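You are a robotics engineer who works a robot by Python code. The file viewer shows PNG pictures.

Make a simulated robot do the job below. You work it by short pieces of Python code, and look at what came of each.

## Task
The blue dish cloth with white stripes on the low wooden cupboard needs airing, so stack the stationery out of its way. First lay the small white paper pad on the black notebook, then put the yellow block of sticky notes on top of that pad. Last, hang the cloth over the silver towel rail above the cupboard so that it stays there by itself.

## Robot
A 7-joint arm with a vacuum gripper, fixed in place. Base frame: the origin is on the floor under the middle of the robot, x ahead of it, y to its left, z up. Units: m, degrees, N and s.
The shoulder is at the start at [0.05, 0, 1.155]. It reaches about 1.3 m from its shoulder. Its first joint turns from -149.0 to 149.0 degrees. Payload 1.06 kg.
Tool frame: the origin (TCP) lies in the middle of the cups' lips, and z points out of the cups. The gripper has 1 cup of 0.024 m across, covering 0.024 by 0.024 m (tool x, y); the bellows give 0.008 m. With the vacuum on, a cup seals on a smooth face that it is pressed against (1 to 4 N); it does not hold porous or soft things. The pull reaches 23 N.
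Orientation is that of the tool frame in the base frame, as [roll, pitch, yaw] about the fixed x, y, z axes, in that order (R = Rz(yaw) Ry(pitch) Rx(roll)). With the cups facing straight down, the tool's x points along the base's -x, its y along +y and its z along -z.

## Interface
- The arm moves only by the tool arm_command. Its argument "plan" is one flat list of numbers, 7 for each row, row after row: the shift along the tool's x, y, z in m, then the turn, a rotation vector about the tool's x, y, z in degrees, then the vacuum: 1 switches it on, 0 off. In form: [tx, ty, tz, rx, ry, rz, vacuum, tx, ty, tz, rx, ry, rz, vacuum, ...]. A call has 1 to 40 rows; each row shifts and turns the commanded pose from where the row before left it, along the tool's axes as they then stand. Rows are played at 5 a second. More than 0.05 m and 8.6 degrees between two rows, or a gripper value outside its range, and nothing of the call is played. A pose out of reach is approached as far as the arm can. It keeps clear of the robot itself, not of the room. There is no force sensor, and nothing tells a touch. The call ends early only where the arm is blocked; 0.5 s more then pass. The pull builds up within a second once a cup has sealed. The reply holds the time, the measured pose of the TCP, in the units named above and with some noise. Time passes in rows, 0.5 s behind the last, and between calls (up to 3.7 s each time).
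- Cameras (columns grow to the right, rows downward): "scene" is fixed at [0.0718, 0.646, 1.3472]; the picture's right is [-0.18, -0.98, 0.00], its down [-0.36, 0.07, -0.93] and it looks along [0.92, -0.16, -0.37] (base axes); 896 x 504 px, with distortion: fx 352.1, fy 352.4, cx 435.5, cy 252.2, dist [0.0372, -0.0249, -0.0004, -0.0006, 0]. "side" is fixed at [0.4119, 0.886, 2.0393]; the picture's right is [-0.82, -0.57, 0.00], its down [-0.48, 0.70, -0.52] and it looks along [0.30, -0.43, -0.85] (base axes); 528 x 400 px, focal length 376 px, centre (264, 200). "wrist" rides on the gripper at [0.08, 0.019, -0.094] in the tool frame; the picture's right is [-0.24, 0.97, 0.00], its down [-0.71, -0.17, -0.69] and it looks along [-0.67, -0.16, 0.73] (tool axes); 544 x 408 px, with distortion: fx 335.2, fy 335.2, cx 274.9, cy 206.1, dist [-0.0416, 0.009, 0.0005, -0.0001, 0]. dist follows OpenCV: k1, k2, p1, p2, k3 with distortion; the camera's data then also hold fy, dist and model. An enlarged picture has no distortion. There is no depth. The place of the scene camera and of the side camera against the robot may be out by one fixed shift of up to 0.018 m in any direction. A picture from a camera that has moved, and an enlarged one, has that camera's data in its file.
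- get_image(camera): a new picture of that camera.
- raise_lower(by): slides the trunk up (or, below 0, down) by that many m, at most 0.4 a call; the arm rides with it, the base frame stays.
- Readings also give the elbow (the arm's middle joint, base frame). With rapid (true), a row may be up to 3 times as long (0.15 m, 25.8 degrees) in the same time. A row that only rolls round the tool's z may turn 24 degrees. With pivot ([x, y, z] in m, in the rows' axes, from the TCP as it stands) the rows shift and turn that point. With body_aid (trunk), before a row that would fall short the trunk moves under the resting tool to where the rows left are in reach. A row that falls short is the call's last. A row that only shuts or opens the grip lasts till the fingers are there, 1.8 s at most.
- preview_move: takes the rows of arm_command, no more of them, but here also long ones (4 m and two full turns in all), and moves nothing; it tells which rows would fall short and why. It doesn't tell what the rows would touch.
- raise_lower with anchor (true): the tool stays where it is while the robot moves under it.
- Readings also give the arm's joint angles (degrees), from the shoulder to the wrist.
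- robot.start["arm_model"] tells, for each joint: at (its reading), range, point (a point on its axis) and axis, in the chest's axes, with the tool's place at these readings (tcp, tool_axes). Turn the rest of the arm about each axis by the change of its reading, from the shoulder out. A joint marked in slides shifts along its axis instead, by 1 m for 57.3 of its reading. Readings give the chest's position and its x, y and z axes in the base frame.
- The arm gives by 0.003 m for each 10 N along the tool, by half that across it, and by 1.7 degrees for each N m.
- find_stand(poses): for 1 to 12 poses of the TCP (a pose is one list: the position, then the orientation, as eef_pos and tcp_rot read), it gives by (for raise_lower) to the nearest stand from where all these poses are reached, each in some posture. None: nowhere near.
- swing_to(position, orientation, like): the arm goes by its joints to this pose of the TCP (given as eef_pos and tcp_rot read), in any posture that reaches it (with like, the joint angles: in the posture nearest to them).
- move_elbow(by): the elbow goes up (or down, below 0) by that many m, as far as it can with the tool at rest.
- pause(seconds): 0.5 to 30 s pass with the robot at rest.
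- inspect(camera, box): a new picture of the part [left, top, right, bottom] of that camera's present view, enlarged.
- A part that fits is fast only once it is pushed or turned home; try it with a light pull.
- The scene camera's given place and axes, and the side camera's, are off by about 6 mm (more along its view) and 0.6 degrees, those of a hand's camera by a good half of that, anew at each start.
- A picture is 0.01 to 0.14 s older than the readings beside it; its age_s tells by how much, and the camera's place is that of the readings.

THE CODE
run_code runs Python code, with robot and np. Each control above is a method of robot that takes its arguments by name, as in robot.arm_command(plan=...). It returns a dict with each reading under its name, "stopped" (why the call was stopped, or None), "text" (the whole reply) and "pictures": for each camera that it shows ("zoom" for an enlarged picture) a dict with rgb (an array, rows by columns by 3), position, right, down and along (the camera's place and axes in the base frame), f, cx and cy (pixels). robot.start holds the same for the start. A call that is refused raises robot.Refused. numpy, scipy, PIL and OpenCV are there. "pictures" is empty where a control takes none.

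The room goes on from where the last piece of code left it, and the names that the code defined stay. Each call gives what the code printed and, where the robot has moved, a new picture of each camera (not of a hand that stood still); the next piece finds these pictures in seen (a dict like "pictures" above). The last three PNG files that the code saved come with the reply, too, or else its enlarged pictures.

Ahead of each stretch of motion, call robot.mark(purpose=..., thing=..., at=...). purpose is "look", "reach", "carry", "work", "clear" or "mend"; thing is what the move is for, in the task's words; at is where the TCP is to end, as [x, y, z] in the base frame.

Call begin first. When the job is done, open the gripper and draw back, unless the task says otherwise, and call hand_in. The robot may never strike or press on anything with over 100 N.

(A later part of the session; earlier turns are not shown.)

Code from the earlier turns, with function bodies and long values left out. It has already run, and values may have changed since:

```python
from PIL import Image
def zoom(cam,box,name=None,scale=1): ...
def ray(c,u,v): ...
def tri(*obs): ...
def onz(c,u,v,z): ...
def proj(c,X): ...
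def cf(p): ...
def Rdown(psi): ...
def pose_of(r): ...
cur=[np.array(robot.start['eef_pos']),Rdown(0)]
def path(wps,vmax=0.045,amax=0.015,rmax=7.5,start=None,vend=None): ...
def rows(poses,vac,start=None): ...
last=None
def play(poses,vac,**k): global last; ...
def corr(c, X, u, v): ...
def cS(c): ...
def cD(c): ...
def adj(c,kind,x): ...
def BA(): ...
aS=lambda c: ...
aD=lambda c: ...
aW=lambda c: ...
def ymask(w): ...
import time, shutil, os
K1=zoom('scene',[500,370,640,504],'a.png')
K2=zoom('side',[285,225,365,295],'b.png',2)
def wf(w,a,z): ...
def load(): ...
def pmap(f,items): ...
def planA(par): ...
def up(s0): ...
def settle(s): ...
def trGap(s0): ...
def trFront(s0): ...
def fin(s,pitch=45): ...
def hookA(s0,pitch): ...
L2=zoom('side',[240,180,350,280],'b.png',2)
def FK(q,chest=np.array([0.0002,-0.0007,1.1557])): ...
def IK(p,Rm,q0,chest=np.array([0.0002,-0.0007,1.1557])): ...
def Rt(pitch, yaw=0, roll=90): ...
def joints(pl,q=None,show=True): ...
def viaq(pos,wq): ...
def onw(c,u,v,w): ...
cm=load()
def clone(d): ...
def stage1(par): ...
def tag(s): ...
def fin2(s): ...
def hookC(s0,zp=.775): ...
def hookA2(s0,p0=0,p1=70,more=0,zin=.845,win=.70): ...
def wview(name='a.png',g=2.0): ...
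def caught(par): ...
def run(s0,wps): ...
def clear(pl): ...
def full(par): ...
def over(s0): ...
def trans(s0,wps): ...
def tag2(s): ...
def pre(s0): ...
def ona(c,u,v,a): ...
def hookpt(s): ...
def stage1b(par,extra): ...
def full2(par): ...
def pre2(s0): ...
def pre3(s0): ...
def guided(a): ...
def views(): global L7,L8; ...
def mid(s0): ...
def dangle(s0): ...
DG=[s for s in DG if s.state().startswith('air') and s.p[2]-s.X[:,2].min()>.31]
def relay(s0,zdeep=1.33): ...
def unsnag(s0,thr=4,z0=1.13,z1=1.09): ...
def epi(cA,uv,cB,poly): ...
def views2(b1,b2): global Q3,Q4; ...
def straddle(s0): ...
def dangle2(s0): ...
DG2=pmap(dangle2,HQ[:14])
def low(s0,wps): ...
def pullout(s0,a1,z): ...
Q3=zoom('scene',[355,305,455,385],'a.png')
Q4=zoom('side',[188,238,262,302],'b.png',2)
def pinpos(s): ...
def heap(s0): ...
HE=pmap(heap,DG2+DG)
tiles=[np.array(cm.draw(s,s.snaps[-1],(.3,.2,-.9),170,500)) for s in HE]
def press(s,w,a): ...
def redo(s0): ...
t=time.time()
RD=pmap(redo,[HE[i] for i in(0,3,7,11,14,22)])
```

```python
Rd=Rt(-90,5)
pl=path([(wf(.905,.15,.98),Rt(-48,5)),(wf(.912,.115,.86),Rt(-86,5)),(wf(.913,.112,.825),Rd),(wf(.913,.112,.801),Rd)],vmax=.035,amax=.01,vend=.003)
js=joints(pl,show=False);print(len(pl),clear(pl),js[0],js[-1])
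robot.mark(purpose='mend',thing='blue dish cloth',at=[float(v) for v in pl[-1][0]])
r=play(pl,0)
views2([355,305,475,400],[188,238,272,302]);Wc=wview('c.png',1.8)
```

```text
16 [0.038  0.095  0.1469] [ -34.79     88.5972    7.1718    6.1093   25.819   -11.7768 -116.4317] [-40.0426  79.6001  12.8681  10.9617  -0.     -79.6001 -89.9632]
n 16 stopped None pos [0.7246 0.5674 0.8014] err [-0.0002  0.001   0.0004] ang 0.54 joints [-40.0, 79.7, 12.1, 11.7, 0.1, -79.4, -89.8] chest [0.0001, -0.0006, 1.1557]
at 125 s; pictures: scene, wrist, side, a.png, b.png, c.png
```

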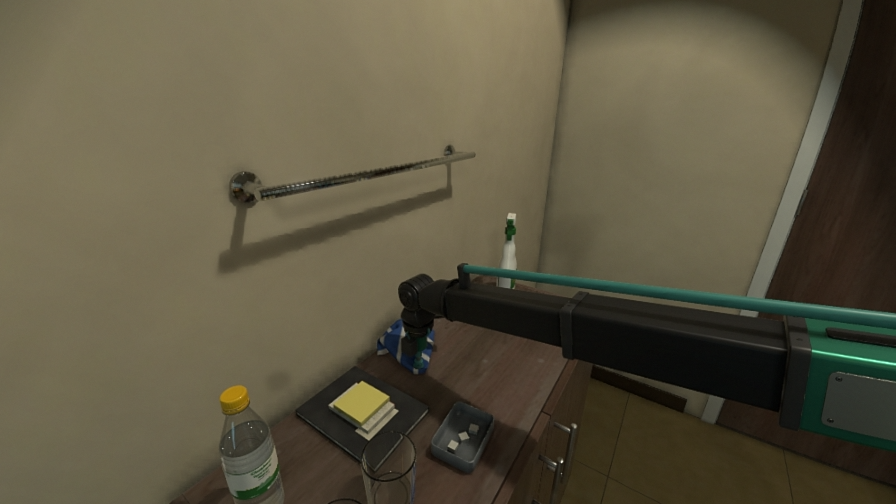

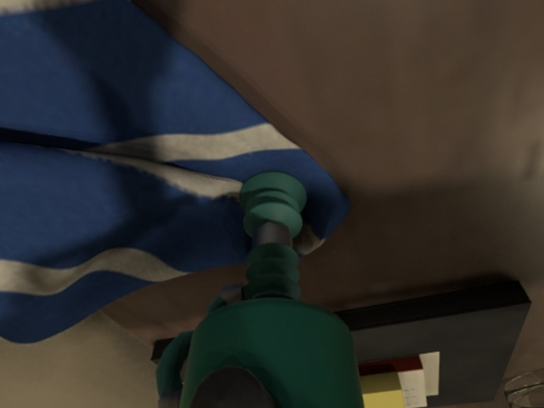

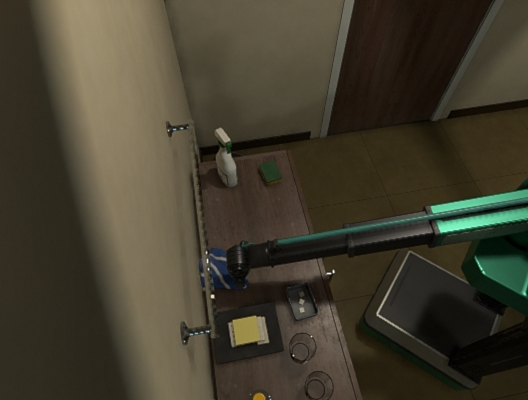

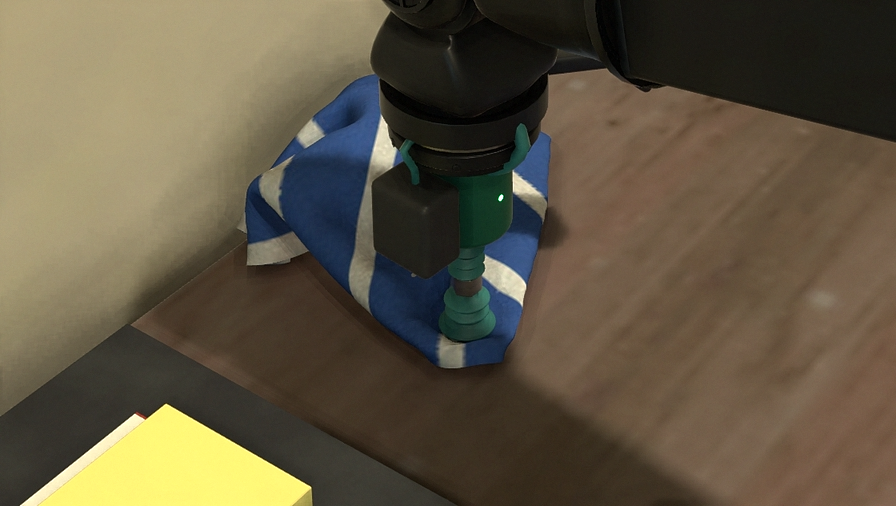

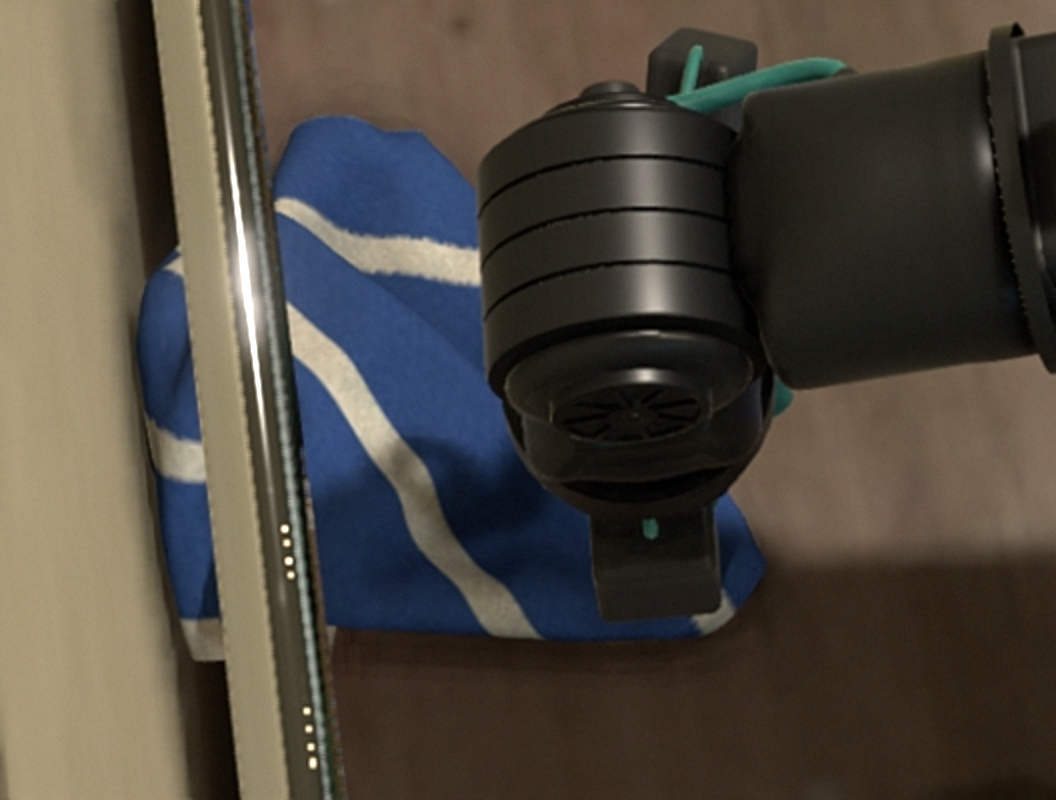

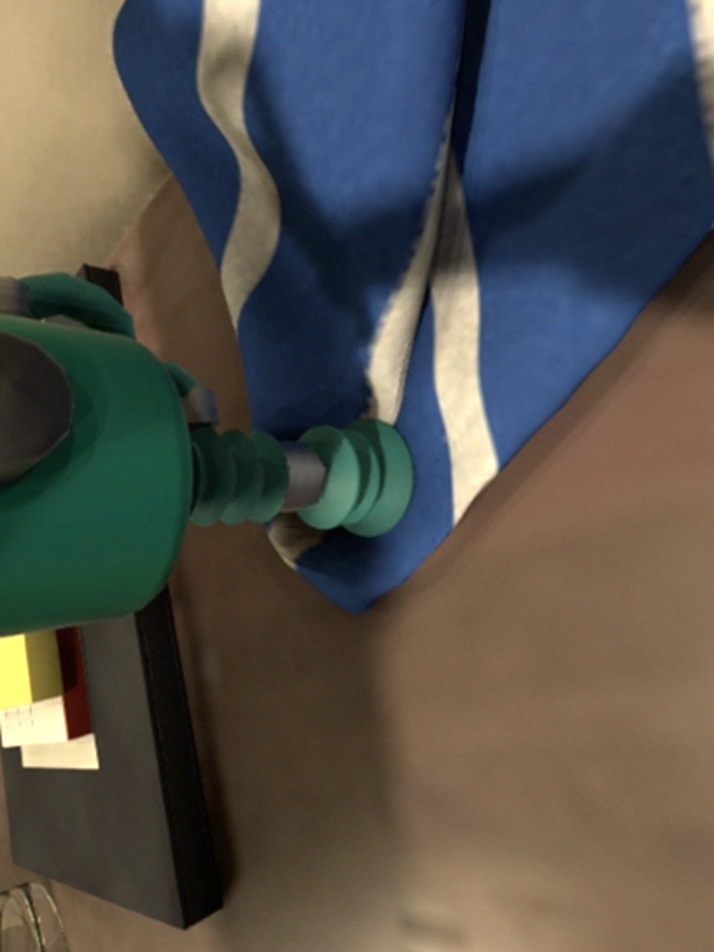

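```python
pl=path([(wf(.905,.114,.7995),Rd),(wf(.84,.16,.7995),Rd),(wf(.755,.27,.7995),Rd),(wf(.66,.32,.7995),Rd)],vmax=.02,amax=.005)
robot.mark(purpose='mend',thing='blue dish cloth',at=[float(v) for v in pl[-1][0]])
r=play(pl,0)
views2([410,285,610,430],[205,185,335,295]);Wc=wview('c.png',1.8)
```

```text
n 20 stopped None pos [0.693  0.2416 0.8003] err [0.     0.0012 0.0008] ang 0.33 joints [-20.6, 76.8, 6.6, 6.3, -0.2, -76.7, -109.2] chest [0.0001, -0.0006, 1.1557]
at 130 s; pictures: scene, wrist, side, a.png, b.png, c.png
```

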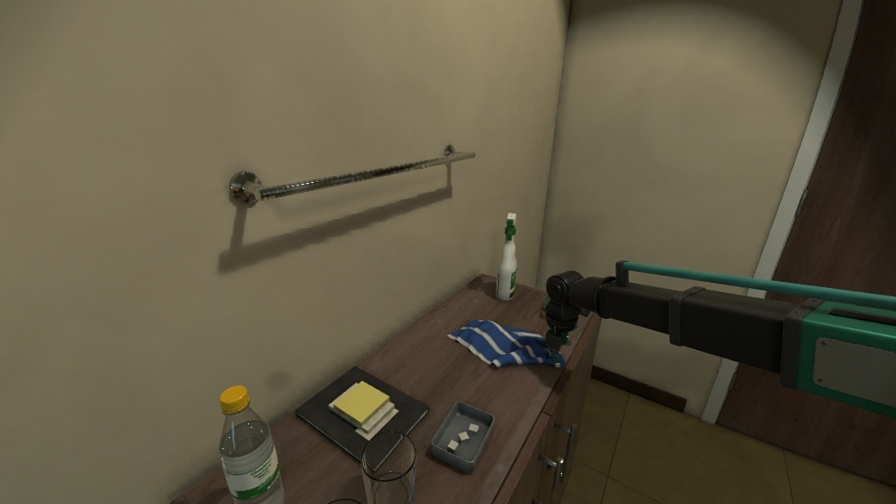

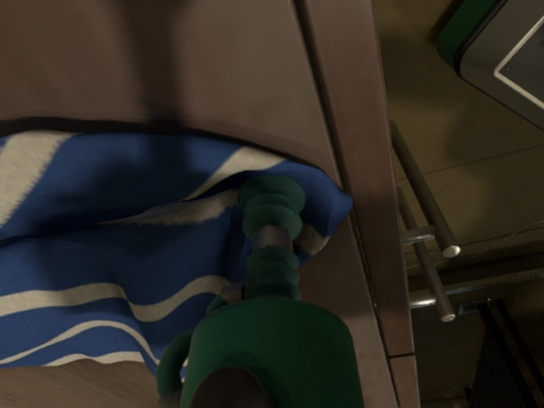

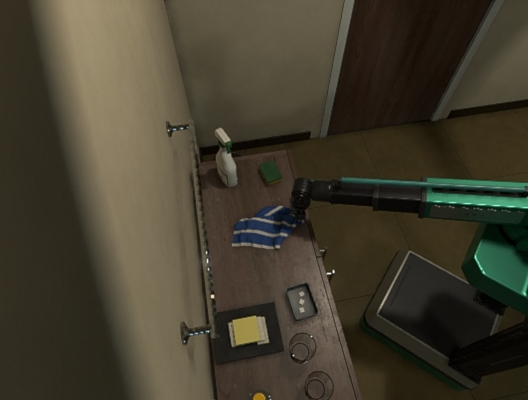

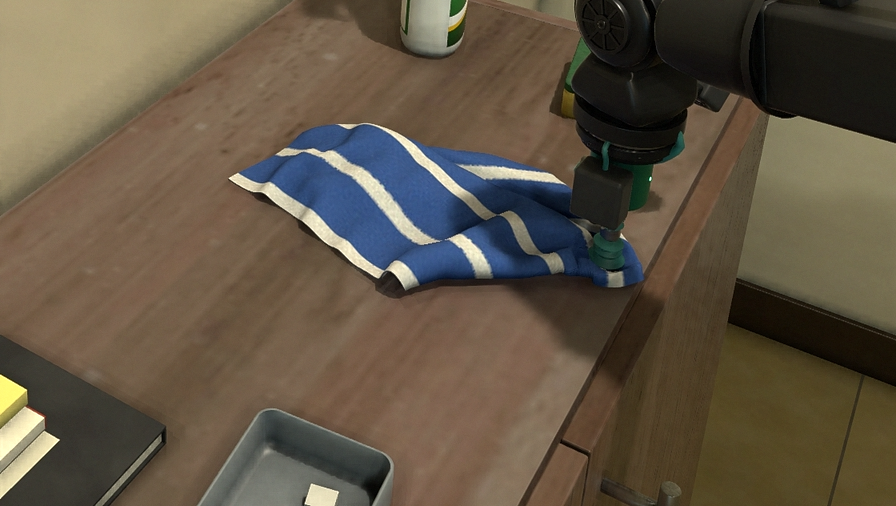

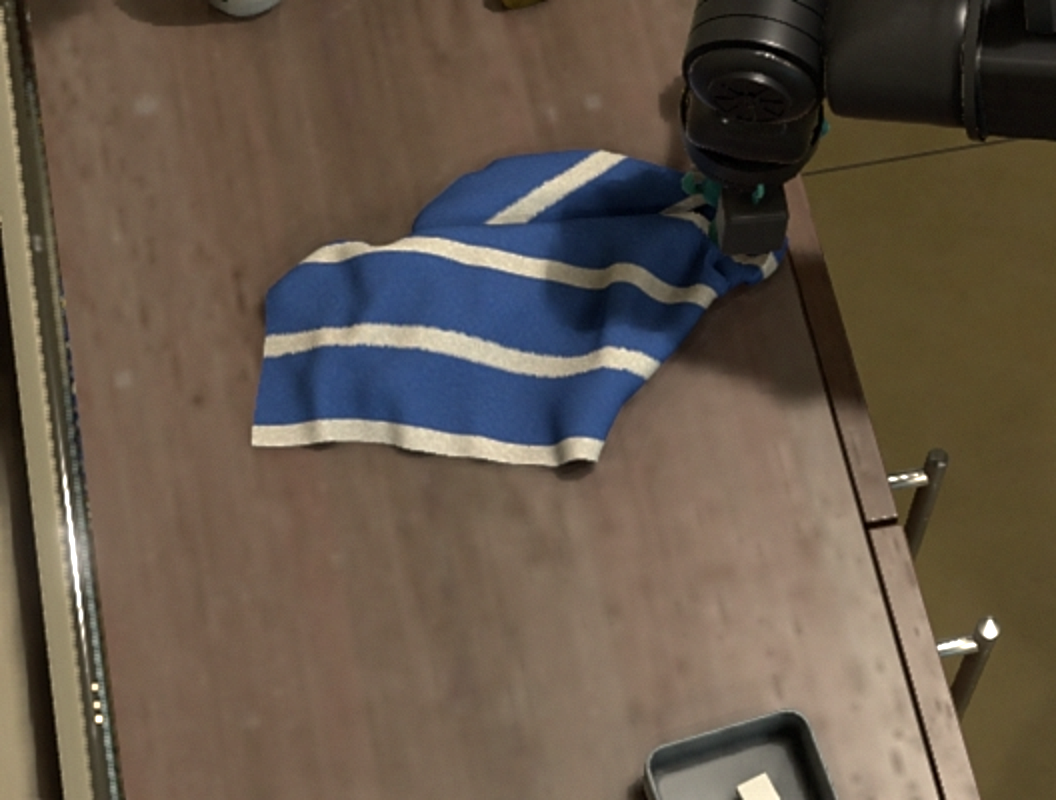

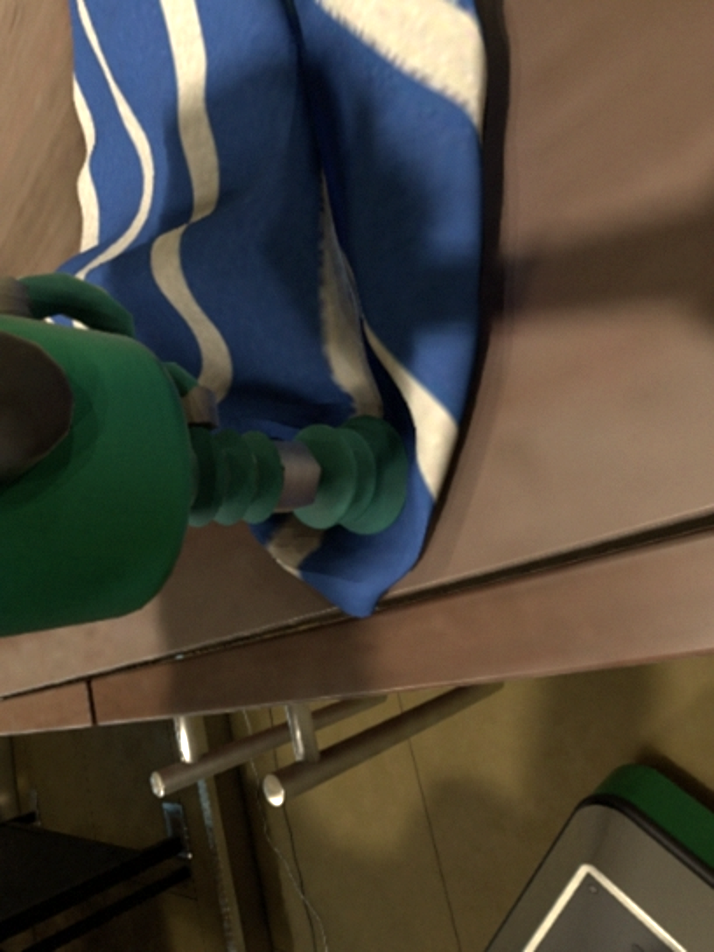

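```python
import inspect as _i
print(cur)
print({k:v for k,v in last.items() if k not in ('pictures','text')})
r1=robot.get_image(camera='scene'); r2=robot.get_image(camera='side'); r3=robot.get_image(camera='wrist')
from PIL import Image
Image.fromarray(r1['pictures']['scene']['rgb']).save('/tmp/a_scene.png')
Image.fromarray(r2['pictures']['side']['rgb']).resize((1056,800)).save('/tmp/a_side.png')
Image.fromarray(r3['pictures']['wrist']['rgb']).resize((1088,816)).save('/tmp/a_wrist.png')
```

```text
[array([0.693 , 0.2404, 0.7995]), array([[ 0.6428, -0.766 ,  0.    ],
       [-0.766 , -0.6428,  0.    ],
       [ 0.    , -0.    , -1.    ]])]
{'stopped': None, 't': 129.8, 'eef_pos': [0.693, 0.2416, 0.8003], 'tcp_rot': [-179.9, -0.1, -50.3], 'joint angles': [-20.6, 76.8, 6.6, 6.3, -0.2, -76.7, -109.2], 'elbow': [0.6011, 0.2074, 1.0146], "joints allow a turn about the tool's z of": [280.0, -60.0], 'trunk travel left (down, up)': [-0.65, 0.06], 'chest position': [0.0001, -0.0006, 1.1557], 'chest axes': [[1.0, 0.0, 0.0001], [0.0, 1.0, -0.0001], [-0.0001, 0.0001, 1.0]]}
at 130 s; pictures: a_scene.png, a_side.png, a_wrist.png
```

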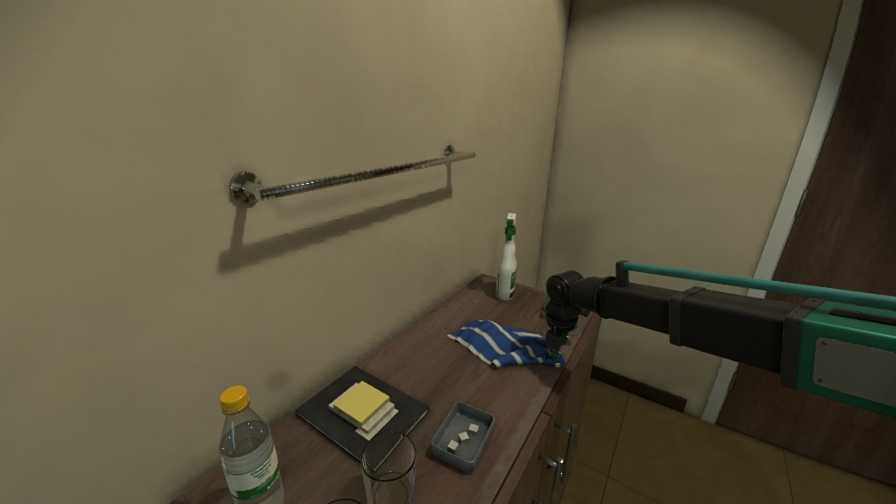

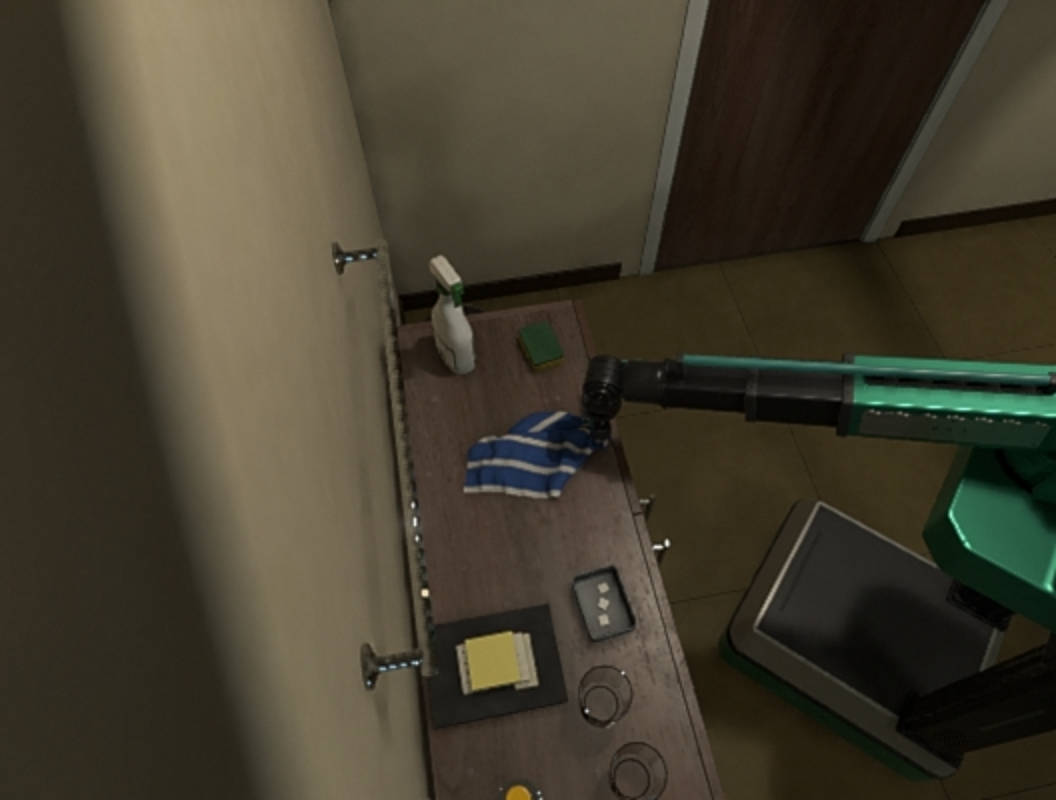

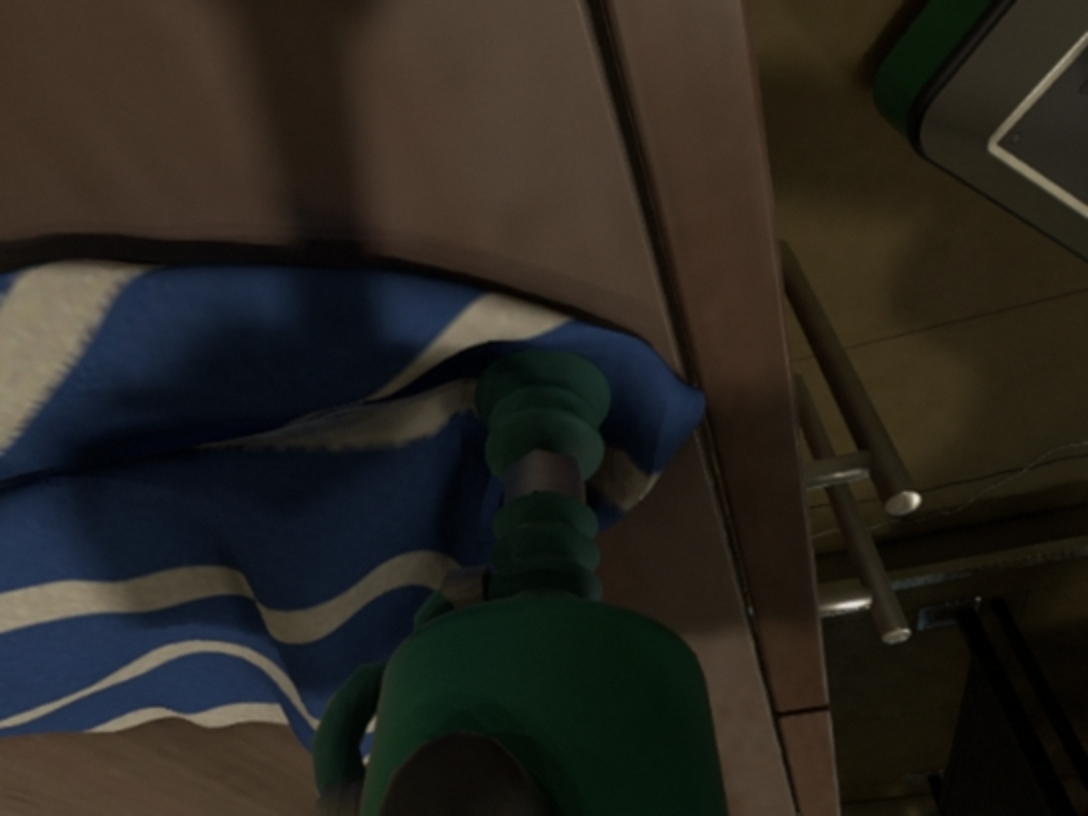

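```python
views2([440,300,580,385],[222,190,322,262])
print(Q3['rgb'].shape,Q4['rgb'].shape)
```

```text
(506, 896, 3) (400, 528, 3)
at 130 s; pictures: a.png, b.png
```

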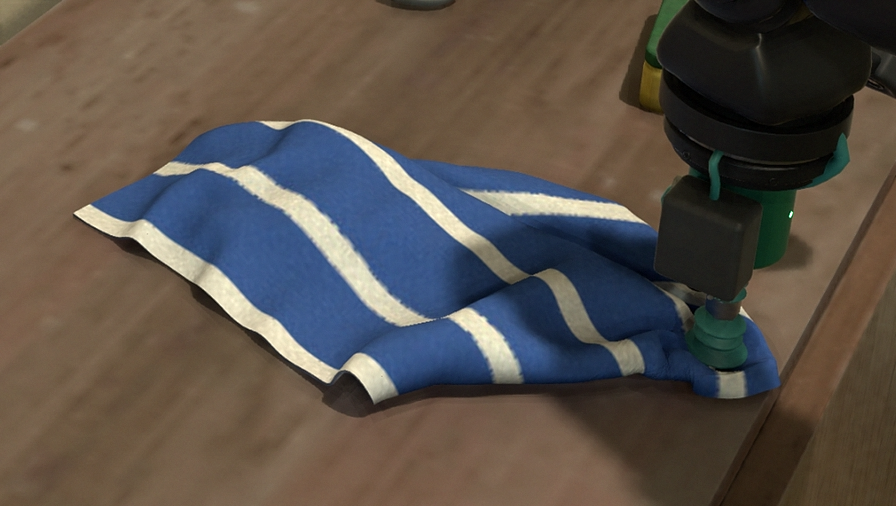

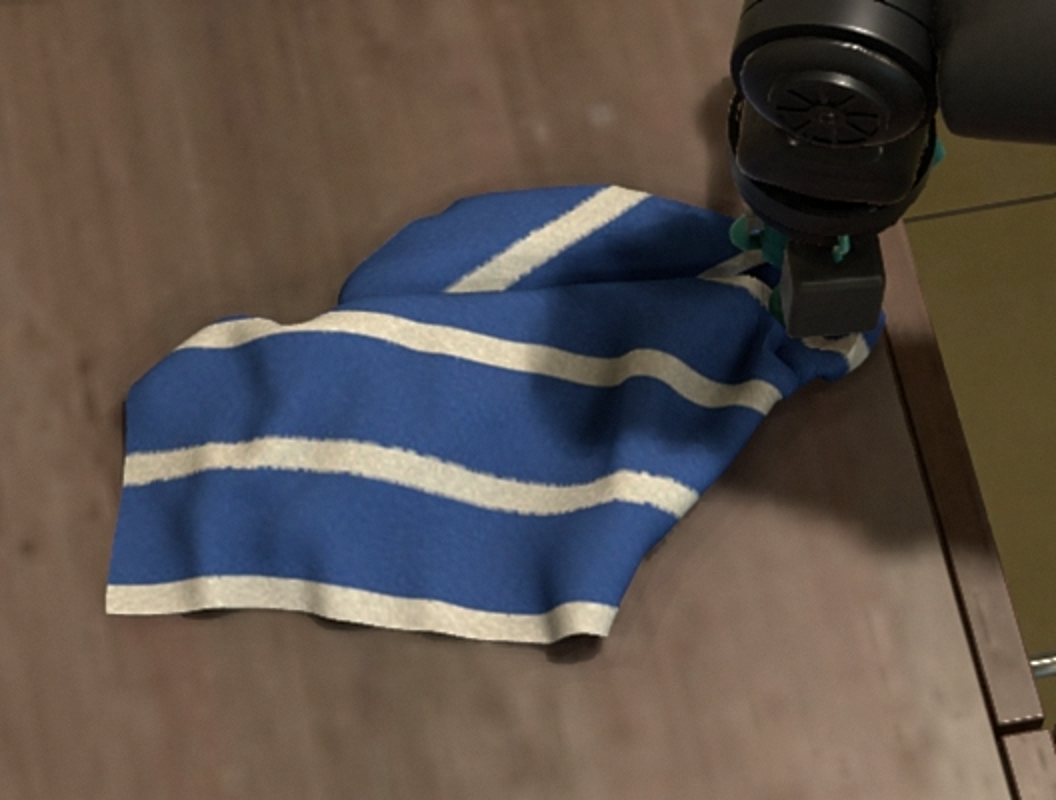

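```python
import os,glob
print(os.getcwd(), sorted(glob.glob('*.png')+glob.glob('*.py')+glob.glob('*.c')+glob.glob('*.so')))
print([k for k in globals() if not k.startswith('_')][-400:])
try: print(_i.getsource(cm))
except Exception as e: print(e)
cS=aS(Q3);cD=aD(Q4)
for nm,s,d in [('rearL',(74,214),(106,613)),('frontL',(375,403),(607,636)),('st2 front',(505,383),(687,507)),('st3 front',(632,375),(773,406)),('st2 rear',(158,174),(125,470)),('st3 rear',(262,122),(185,348)),('tip',(779,385),(884,320))]:
    X,e=tri((cS,*s),(cD,d[0]/2,d[1]/2));print(nm,np.round(cf(X),3),np.round(e,4))
```

```text
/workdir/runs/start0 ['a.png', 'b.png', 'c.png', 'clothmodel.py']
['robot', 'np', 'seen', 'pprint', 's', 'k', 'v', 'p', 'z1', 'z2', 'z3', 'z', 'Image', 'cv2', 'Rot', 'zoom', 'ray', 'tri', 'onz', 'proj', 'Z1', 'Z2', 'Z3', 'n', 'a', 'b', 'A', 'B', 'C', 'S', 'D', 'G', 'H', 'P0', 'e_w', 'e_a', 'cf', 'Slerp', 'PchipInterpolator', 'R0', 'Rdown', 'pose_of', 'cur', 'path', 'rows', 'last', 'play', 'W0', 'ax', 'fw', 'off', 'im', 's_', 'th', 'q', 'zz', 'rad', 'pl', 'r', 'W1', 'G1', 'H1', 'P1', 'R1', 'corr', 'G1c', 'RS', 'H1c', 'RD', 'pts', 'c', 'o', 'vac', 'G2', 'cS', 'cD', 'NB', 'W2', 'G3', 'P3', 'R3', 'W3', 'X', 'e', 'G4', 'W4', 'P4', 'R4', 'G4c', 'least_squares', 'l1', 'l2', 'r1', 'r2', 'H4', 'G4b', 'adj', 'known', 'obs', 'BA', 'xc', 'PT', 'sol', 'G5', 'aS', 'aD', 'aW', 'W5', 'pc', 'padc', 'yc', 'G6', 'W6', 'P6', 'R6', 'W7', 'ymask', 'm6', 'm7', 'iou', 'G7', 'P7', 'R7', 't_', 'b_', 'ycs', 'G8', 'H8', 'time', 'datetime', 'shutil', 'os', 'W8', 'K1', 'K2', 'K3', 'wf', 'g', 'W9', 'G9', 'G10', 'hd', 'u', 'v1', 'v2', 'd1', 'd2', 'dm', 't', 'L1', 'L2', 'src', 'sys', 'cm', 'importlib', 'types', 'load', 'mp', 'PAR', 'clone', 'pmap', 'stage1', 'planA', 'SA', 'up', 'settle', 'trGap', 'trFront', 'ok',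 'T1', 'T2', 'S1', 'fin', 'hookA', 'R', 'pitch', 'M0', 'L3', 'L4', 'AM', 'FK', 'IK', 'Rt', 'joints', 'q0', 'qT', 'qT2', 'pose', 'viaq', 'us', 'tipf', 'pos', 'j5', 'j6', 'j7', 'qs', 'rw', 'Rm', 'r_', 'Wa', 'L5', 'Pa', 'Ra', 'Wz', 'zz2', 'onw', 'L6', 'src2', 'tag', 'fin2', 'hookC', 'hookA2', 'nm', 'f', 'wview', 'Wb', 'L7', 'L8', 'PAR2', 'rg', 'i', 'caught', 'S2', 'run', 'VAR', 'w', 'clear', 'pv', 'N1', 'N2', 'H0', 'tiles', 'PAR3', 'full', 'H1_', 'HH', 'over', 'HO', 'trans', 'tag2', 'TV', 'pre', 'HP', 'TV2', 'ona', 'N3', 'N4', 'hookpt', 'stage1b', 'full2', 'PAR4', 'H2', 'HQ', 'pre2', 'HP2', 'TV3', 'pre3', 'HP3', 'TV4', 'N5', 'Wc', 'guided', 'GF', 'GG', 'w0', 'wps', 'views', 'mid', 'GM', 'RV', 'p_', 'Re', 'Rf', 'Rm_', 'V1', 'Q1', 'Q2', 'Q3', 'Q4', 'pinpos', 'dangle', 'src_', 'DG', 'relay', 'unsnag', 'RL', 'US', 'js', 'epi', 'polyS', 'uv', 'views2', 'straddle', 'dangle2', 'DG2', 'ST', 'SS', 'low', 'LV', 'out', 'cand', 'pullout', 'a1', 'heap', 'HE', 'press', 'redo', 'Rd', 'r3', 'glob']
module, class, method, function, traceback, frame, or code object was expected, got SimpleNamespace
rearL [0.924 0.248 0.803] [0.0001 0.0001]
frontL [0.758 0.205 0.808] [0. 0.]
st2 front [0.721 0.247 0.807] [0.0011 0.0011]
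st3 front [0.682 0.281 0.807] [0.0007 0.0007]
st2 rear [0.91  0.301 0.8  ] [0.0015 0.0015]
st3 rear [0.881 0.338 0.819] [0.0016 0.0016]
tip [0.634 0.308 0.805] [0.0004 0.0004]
at 130 s; pictures: none, as the robot has not moved
```

```python
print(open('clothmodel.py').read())
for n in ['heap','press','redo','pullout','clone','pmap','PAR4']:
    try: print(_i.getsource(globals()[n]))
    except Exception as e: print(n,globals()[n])
for n in ['K1','K2','K3','Z1','Z2','Z3','L1','L2']:
    v=globals()[n]; print(n,type(v), v['rgb'].shape if isinstance(v,dict) else '')
Image.fromarray(K1['rgb']).save('a.png');Image.fromarray(K2['rgb']).save('b.png');Image.fromarray(L2['rgb']).save('c.png')
```

```text
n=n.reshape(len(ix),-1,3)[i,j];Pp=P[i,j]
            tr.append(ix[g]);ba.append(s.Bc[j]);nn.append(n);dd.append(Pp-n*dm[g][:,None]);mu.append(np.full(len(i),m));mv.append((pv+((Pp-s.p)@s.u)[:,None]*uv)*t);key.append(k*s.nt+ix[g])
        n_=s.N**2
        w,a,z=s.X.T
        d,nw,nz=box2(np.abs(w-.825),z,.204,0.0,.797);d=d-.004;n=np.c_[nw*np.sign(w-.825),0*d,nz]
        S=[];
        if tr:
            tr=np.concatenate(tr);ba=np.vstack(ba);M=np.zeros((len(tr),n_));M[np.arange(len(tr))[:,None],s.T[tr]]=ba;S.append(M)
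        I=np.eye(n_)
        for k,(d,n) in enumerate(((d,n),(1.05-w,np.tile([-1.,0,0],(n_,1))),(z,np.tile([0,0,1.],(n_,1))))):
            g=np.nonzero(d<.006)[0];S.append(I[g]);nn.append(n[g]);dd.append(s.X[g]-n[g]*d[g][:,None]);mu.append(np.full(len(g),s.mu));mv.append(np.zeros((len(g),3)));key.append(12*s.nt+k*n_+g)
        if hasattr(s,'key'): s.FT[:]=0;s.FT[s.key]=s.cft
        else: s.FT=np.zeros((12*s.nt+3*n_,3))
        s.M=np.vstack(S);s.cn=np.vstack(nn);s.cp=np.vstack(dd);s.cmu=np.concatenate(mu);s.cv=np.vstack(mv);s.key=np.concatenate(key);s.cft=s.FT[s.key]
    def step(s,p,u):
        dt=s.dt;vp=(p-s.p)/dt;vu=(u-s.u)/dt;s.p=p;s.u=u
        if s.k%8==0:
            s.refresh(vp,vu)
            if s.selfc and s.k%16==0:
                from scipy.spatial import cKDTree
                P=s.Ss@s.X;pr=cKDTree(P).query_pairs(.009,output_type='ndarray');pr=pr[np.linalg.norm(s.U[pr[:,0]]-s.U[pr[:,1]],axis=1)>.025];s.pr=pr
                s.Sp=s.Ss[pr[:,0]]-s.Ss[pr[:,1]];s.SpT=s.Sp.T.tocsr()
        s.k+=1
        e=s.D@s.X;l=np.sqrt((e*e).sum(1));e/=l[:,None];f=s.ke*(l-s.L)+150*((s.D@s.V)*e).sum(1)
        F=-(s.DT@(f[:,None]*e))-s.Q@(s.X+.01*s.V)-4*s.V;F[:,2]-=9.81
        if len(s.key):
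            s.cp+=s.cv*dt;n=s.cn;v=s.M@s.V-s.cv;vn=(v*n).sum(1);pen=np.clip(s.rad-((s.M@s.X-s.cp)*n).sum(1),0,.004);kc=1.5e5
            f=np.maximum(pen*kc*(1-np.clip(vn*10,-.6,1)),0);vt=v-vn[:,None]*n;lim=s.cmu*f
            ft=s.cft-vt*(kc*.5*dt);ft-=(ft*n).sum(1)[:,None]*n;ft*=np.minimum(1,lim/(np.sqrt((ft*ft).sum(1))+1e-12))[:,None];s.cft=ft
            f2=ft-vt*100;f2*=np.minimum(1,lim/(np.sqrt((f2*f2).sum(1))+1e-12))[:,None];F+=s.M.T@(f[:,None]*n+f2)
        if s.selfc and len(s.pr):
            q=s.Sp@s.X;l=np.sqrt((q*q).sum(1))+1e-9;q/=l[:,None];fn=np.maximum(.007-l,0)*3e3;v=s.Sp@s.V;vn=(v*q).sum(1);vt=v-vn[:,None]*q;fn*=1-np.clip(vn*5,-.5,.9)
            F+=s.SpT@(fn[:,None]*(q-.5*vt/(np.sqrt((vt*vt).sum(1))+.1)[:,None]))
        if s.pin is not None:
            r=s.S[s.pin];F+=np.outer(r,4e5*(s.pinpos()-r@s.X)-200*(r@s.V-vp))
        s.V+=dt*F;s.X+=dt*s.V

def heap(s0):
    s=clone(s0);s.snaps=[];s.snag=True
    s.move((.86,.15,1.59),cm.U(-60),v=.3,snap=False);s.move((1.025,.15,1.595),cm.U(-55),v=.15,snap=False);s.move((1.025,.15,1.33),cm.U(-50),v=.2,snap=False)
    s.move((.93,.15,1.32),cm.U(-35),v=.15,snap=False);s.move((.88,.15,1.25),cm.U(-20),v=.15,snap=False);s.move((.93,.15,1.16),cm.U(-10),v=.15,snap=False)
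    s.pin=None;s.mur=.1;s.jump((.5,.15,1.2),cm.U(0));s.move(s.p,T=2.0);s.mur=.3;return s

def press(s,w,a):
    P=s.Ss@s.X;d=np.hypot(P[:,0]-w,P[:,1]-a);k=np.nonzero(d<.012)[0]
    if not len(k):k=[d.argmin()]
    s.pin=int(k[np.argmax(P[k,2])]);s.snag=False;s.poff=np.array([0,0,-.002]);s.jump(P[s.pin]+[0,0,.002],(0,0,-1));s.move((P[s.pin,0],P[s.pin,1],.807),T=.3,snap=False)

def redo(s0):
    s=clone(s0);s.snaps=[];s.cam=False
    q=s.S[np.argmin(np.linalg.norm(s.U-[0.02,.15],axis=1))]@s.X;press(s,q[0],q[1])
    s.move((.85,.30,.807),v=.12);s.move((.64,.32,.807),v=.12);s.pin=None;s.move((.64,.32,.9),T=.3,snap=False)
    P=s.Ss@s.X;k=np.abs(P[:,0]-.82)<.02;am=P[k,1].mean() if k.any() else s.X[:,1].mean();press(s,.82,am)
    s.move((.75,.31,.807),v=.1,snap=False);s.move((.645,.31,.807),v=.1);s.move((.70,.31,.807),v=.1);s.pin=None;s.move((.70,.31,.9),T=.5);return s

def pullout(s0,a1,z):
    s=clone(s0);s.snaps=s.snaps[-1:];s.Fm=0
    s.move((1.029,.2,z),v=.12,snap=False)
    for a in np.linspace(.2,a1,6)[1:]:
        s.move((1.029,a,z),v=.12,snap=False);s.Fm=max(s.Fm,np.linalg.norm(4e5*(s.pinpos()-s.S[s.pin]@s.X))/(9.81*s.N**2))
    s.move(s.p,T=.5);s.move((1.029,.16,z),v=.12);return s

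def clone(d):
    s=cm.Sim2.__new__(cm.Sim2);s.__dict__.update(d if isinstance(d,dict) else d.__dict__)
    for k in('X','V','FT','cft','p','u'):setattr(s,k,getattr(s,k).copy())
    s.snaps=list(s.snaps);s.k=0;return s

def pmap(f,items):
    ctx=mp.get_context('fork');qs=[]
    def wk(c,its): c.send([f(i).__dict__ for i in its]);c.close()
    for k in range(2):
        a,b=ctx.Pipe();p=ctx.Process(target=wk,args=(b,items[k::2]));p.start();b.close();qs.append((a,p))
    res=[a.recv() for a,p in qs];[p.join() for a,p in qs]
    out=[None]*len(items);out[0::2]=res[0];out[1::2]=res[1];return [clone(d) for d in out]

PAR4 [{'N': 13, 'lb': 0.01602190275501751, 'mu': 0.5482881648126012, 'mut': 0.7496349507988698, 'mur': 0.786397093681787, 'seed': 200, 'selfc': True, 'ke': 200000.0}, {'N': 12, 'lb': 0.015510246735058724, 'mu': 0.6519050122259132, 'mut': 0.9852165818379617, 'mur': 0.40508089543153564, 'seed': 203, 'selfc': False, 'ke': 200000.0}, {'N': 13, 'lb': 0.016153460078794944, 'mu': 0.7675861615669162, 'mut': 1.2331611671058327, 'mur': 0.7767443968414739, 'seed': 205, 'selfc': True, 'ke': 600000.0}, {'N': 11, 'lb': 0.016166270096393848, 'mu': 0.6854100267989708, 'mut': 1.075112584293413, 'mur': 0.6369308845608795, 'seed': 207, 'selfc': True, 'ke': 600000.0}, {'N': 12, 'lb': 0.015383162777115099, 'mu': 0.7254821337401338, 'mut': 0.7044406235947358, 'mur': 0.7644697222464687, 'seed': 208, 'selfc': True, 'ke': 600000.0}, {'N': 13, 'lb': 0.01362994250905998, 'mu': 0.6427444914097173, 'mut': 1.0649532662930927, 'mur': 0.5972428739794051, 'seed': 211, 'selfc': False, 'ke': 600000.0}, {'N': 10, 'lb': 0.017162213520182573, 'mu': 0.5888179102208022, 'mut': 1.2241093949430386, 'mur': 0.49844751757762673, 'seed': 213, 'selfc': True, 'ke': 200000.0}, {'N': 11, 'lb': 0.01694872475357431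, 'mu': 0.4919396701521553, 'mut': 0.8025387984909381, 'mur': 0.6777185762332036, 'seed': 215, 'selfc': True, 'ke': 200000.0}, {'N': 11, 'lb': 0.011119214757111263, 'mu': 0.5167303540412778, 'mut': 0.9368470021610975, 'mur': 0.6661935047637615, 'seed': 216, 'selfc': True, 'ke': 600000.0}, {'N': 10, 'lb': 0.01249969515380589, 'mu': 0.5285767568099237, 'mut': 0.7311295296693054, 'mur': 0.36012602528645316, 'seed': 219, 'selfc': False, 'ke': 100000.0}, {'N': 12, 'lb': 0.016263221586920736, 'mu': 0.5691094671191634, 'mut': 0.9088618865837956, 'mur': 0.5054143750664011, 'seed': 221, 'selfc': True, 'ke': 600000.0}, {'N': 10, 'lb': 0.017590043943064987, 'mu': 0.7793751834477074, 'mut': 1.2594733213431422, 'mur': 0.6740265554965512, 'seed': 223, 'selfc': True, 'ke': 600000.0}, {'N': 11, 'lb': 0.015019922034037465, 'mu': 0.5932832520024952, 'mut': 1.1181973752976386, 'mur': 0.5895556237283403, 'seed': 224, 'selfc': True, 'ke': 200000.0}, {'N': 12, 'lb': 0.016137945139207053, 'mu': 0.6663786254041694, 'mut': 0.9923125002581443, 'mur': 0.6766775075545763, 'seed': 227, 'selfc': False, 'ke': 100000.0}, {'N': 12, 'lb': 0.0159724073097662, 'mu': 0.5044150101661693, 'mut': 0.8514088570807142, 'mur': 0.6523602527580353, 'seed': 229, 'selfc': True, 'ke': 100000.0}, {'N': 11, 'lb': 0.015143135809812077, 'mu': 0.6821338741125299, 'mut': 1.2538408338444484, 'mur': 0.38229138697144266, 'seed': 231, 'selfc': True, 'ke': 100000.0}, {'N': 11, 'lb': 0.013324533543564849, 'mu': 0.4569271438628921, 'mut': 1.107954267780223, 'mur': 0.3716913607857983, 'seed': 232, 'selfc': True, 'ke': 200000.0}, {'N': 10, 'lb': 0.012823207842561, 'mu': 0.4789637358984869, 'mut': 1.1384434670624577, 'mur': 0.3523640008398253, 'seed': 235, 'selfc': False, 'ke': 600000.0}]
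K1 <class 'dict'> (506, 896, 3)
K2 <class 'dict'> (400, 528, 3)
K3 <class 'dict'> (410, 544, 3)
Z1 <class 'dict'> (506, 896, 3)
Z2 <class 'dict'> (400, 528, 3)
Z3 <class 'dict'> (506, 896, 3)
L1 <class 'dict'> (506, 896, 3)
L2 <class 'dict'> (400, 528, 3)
at 130 s; pictures: a.png, b.png, c.png
```

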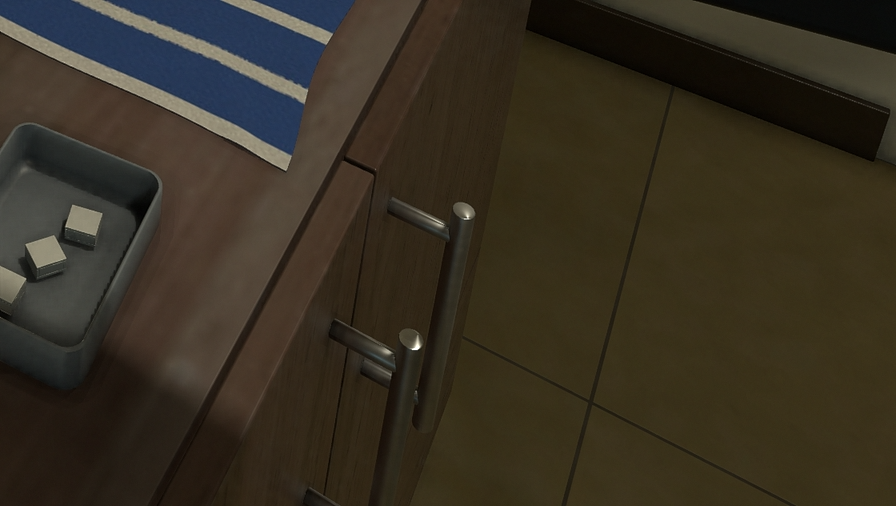

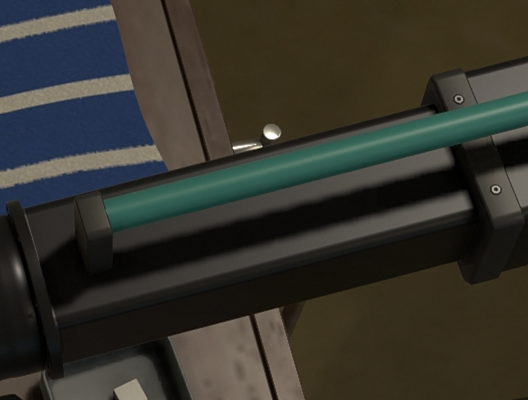

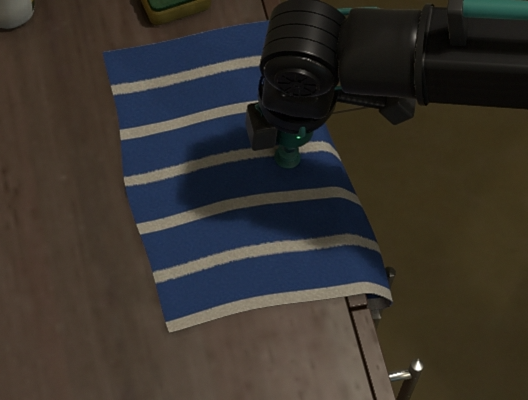

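```python
names=[k for k,v in globals().items() if isinstance(v,dict) and 'rgb' in v]
print(names)
from PIL import ImageDraw
def sheet_(ns,fn,g=1.6,W=560,H=400,cols=3):
    im=Image.new('RGB',(W*cols,H*((len(ns)+cols-1)//cols)))
    for i,n in enumerate(ns):
        t=Image.fromarray(globals()[n]['rgb']).point(lambda v:min(255,int(v*g)));t.thumbnail((W,H));ImageDraw.Draw(t).text((5,5),n,fill=(255,255,0));im.paste(t,((i%cols)*W,(i//cols)*H))
    im.save(fn)
sheet_(['L3','L4','Wa','L5','Wz','L6'],'a.png');sheet_(['Wb','L7','L8','N1','N2','N3'],'b.png');sheet_(['N4','N5','Wc','Q1','Q2'],'c.png')
```

```text
['v', 'Z1', 'Z2', 'Z3', 'A', 'B', 'C', 'S', 'D', 'G', 'H', 'zz', 'W1', 'G1', 'H1', 'G1c', 'H1c', 'G2', 'cS', 'cD', 'W2', 'G3', 'W3', 'G4', 'W4', 'G4c', 'H4', 'G4b', 'G5', 'W5', 'G6', 'W6', 'W7', 'G7', 'G8', 'H8', 'W8', 'K1', 'K2', 'K3', 'W9', 'G9', 'G10', 'L1', 'L2', 'M0', 'L3', 'L4', 'Wa', 'L5', 'Wz', 'zz2', 'L6', 'Wb', 'L7', 'L8', 'N1', 'N2', 'N3', 'N4', 'N5', 'Wc', 'V1', 'Q1', 'Q2', 'Q3', 'Q4']
at 130 s; pictures: a.png, b.png, c.png
```

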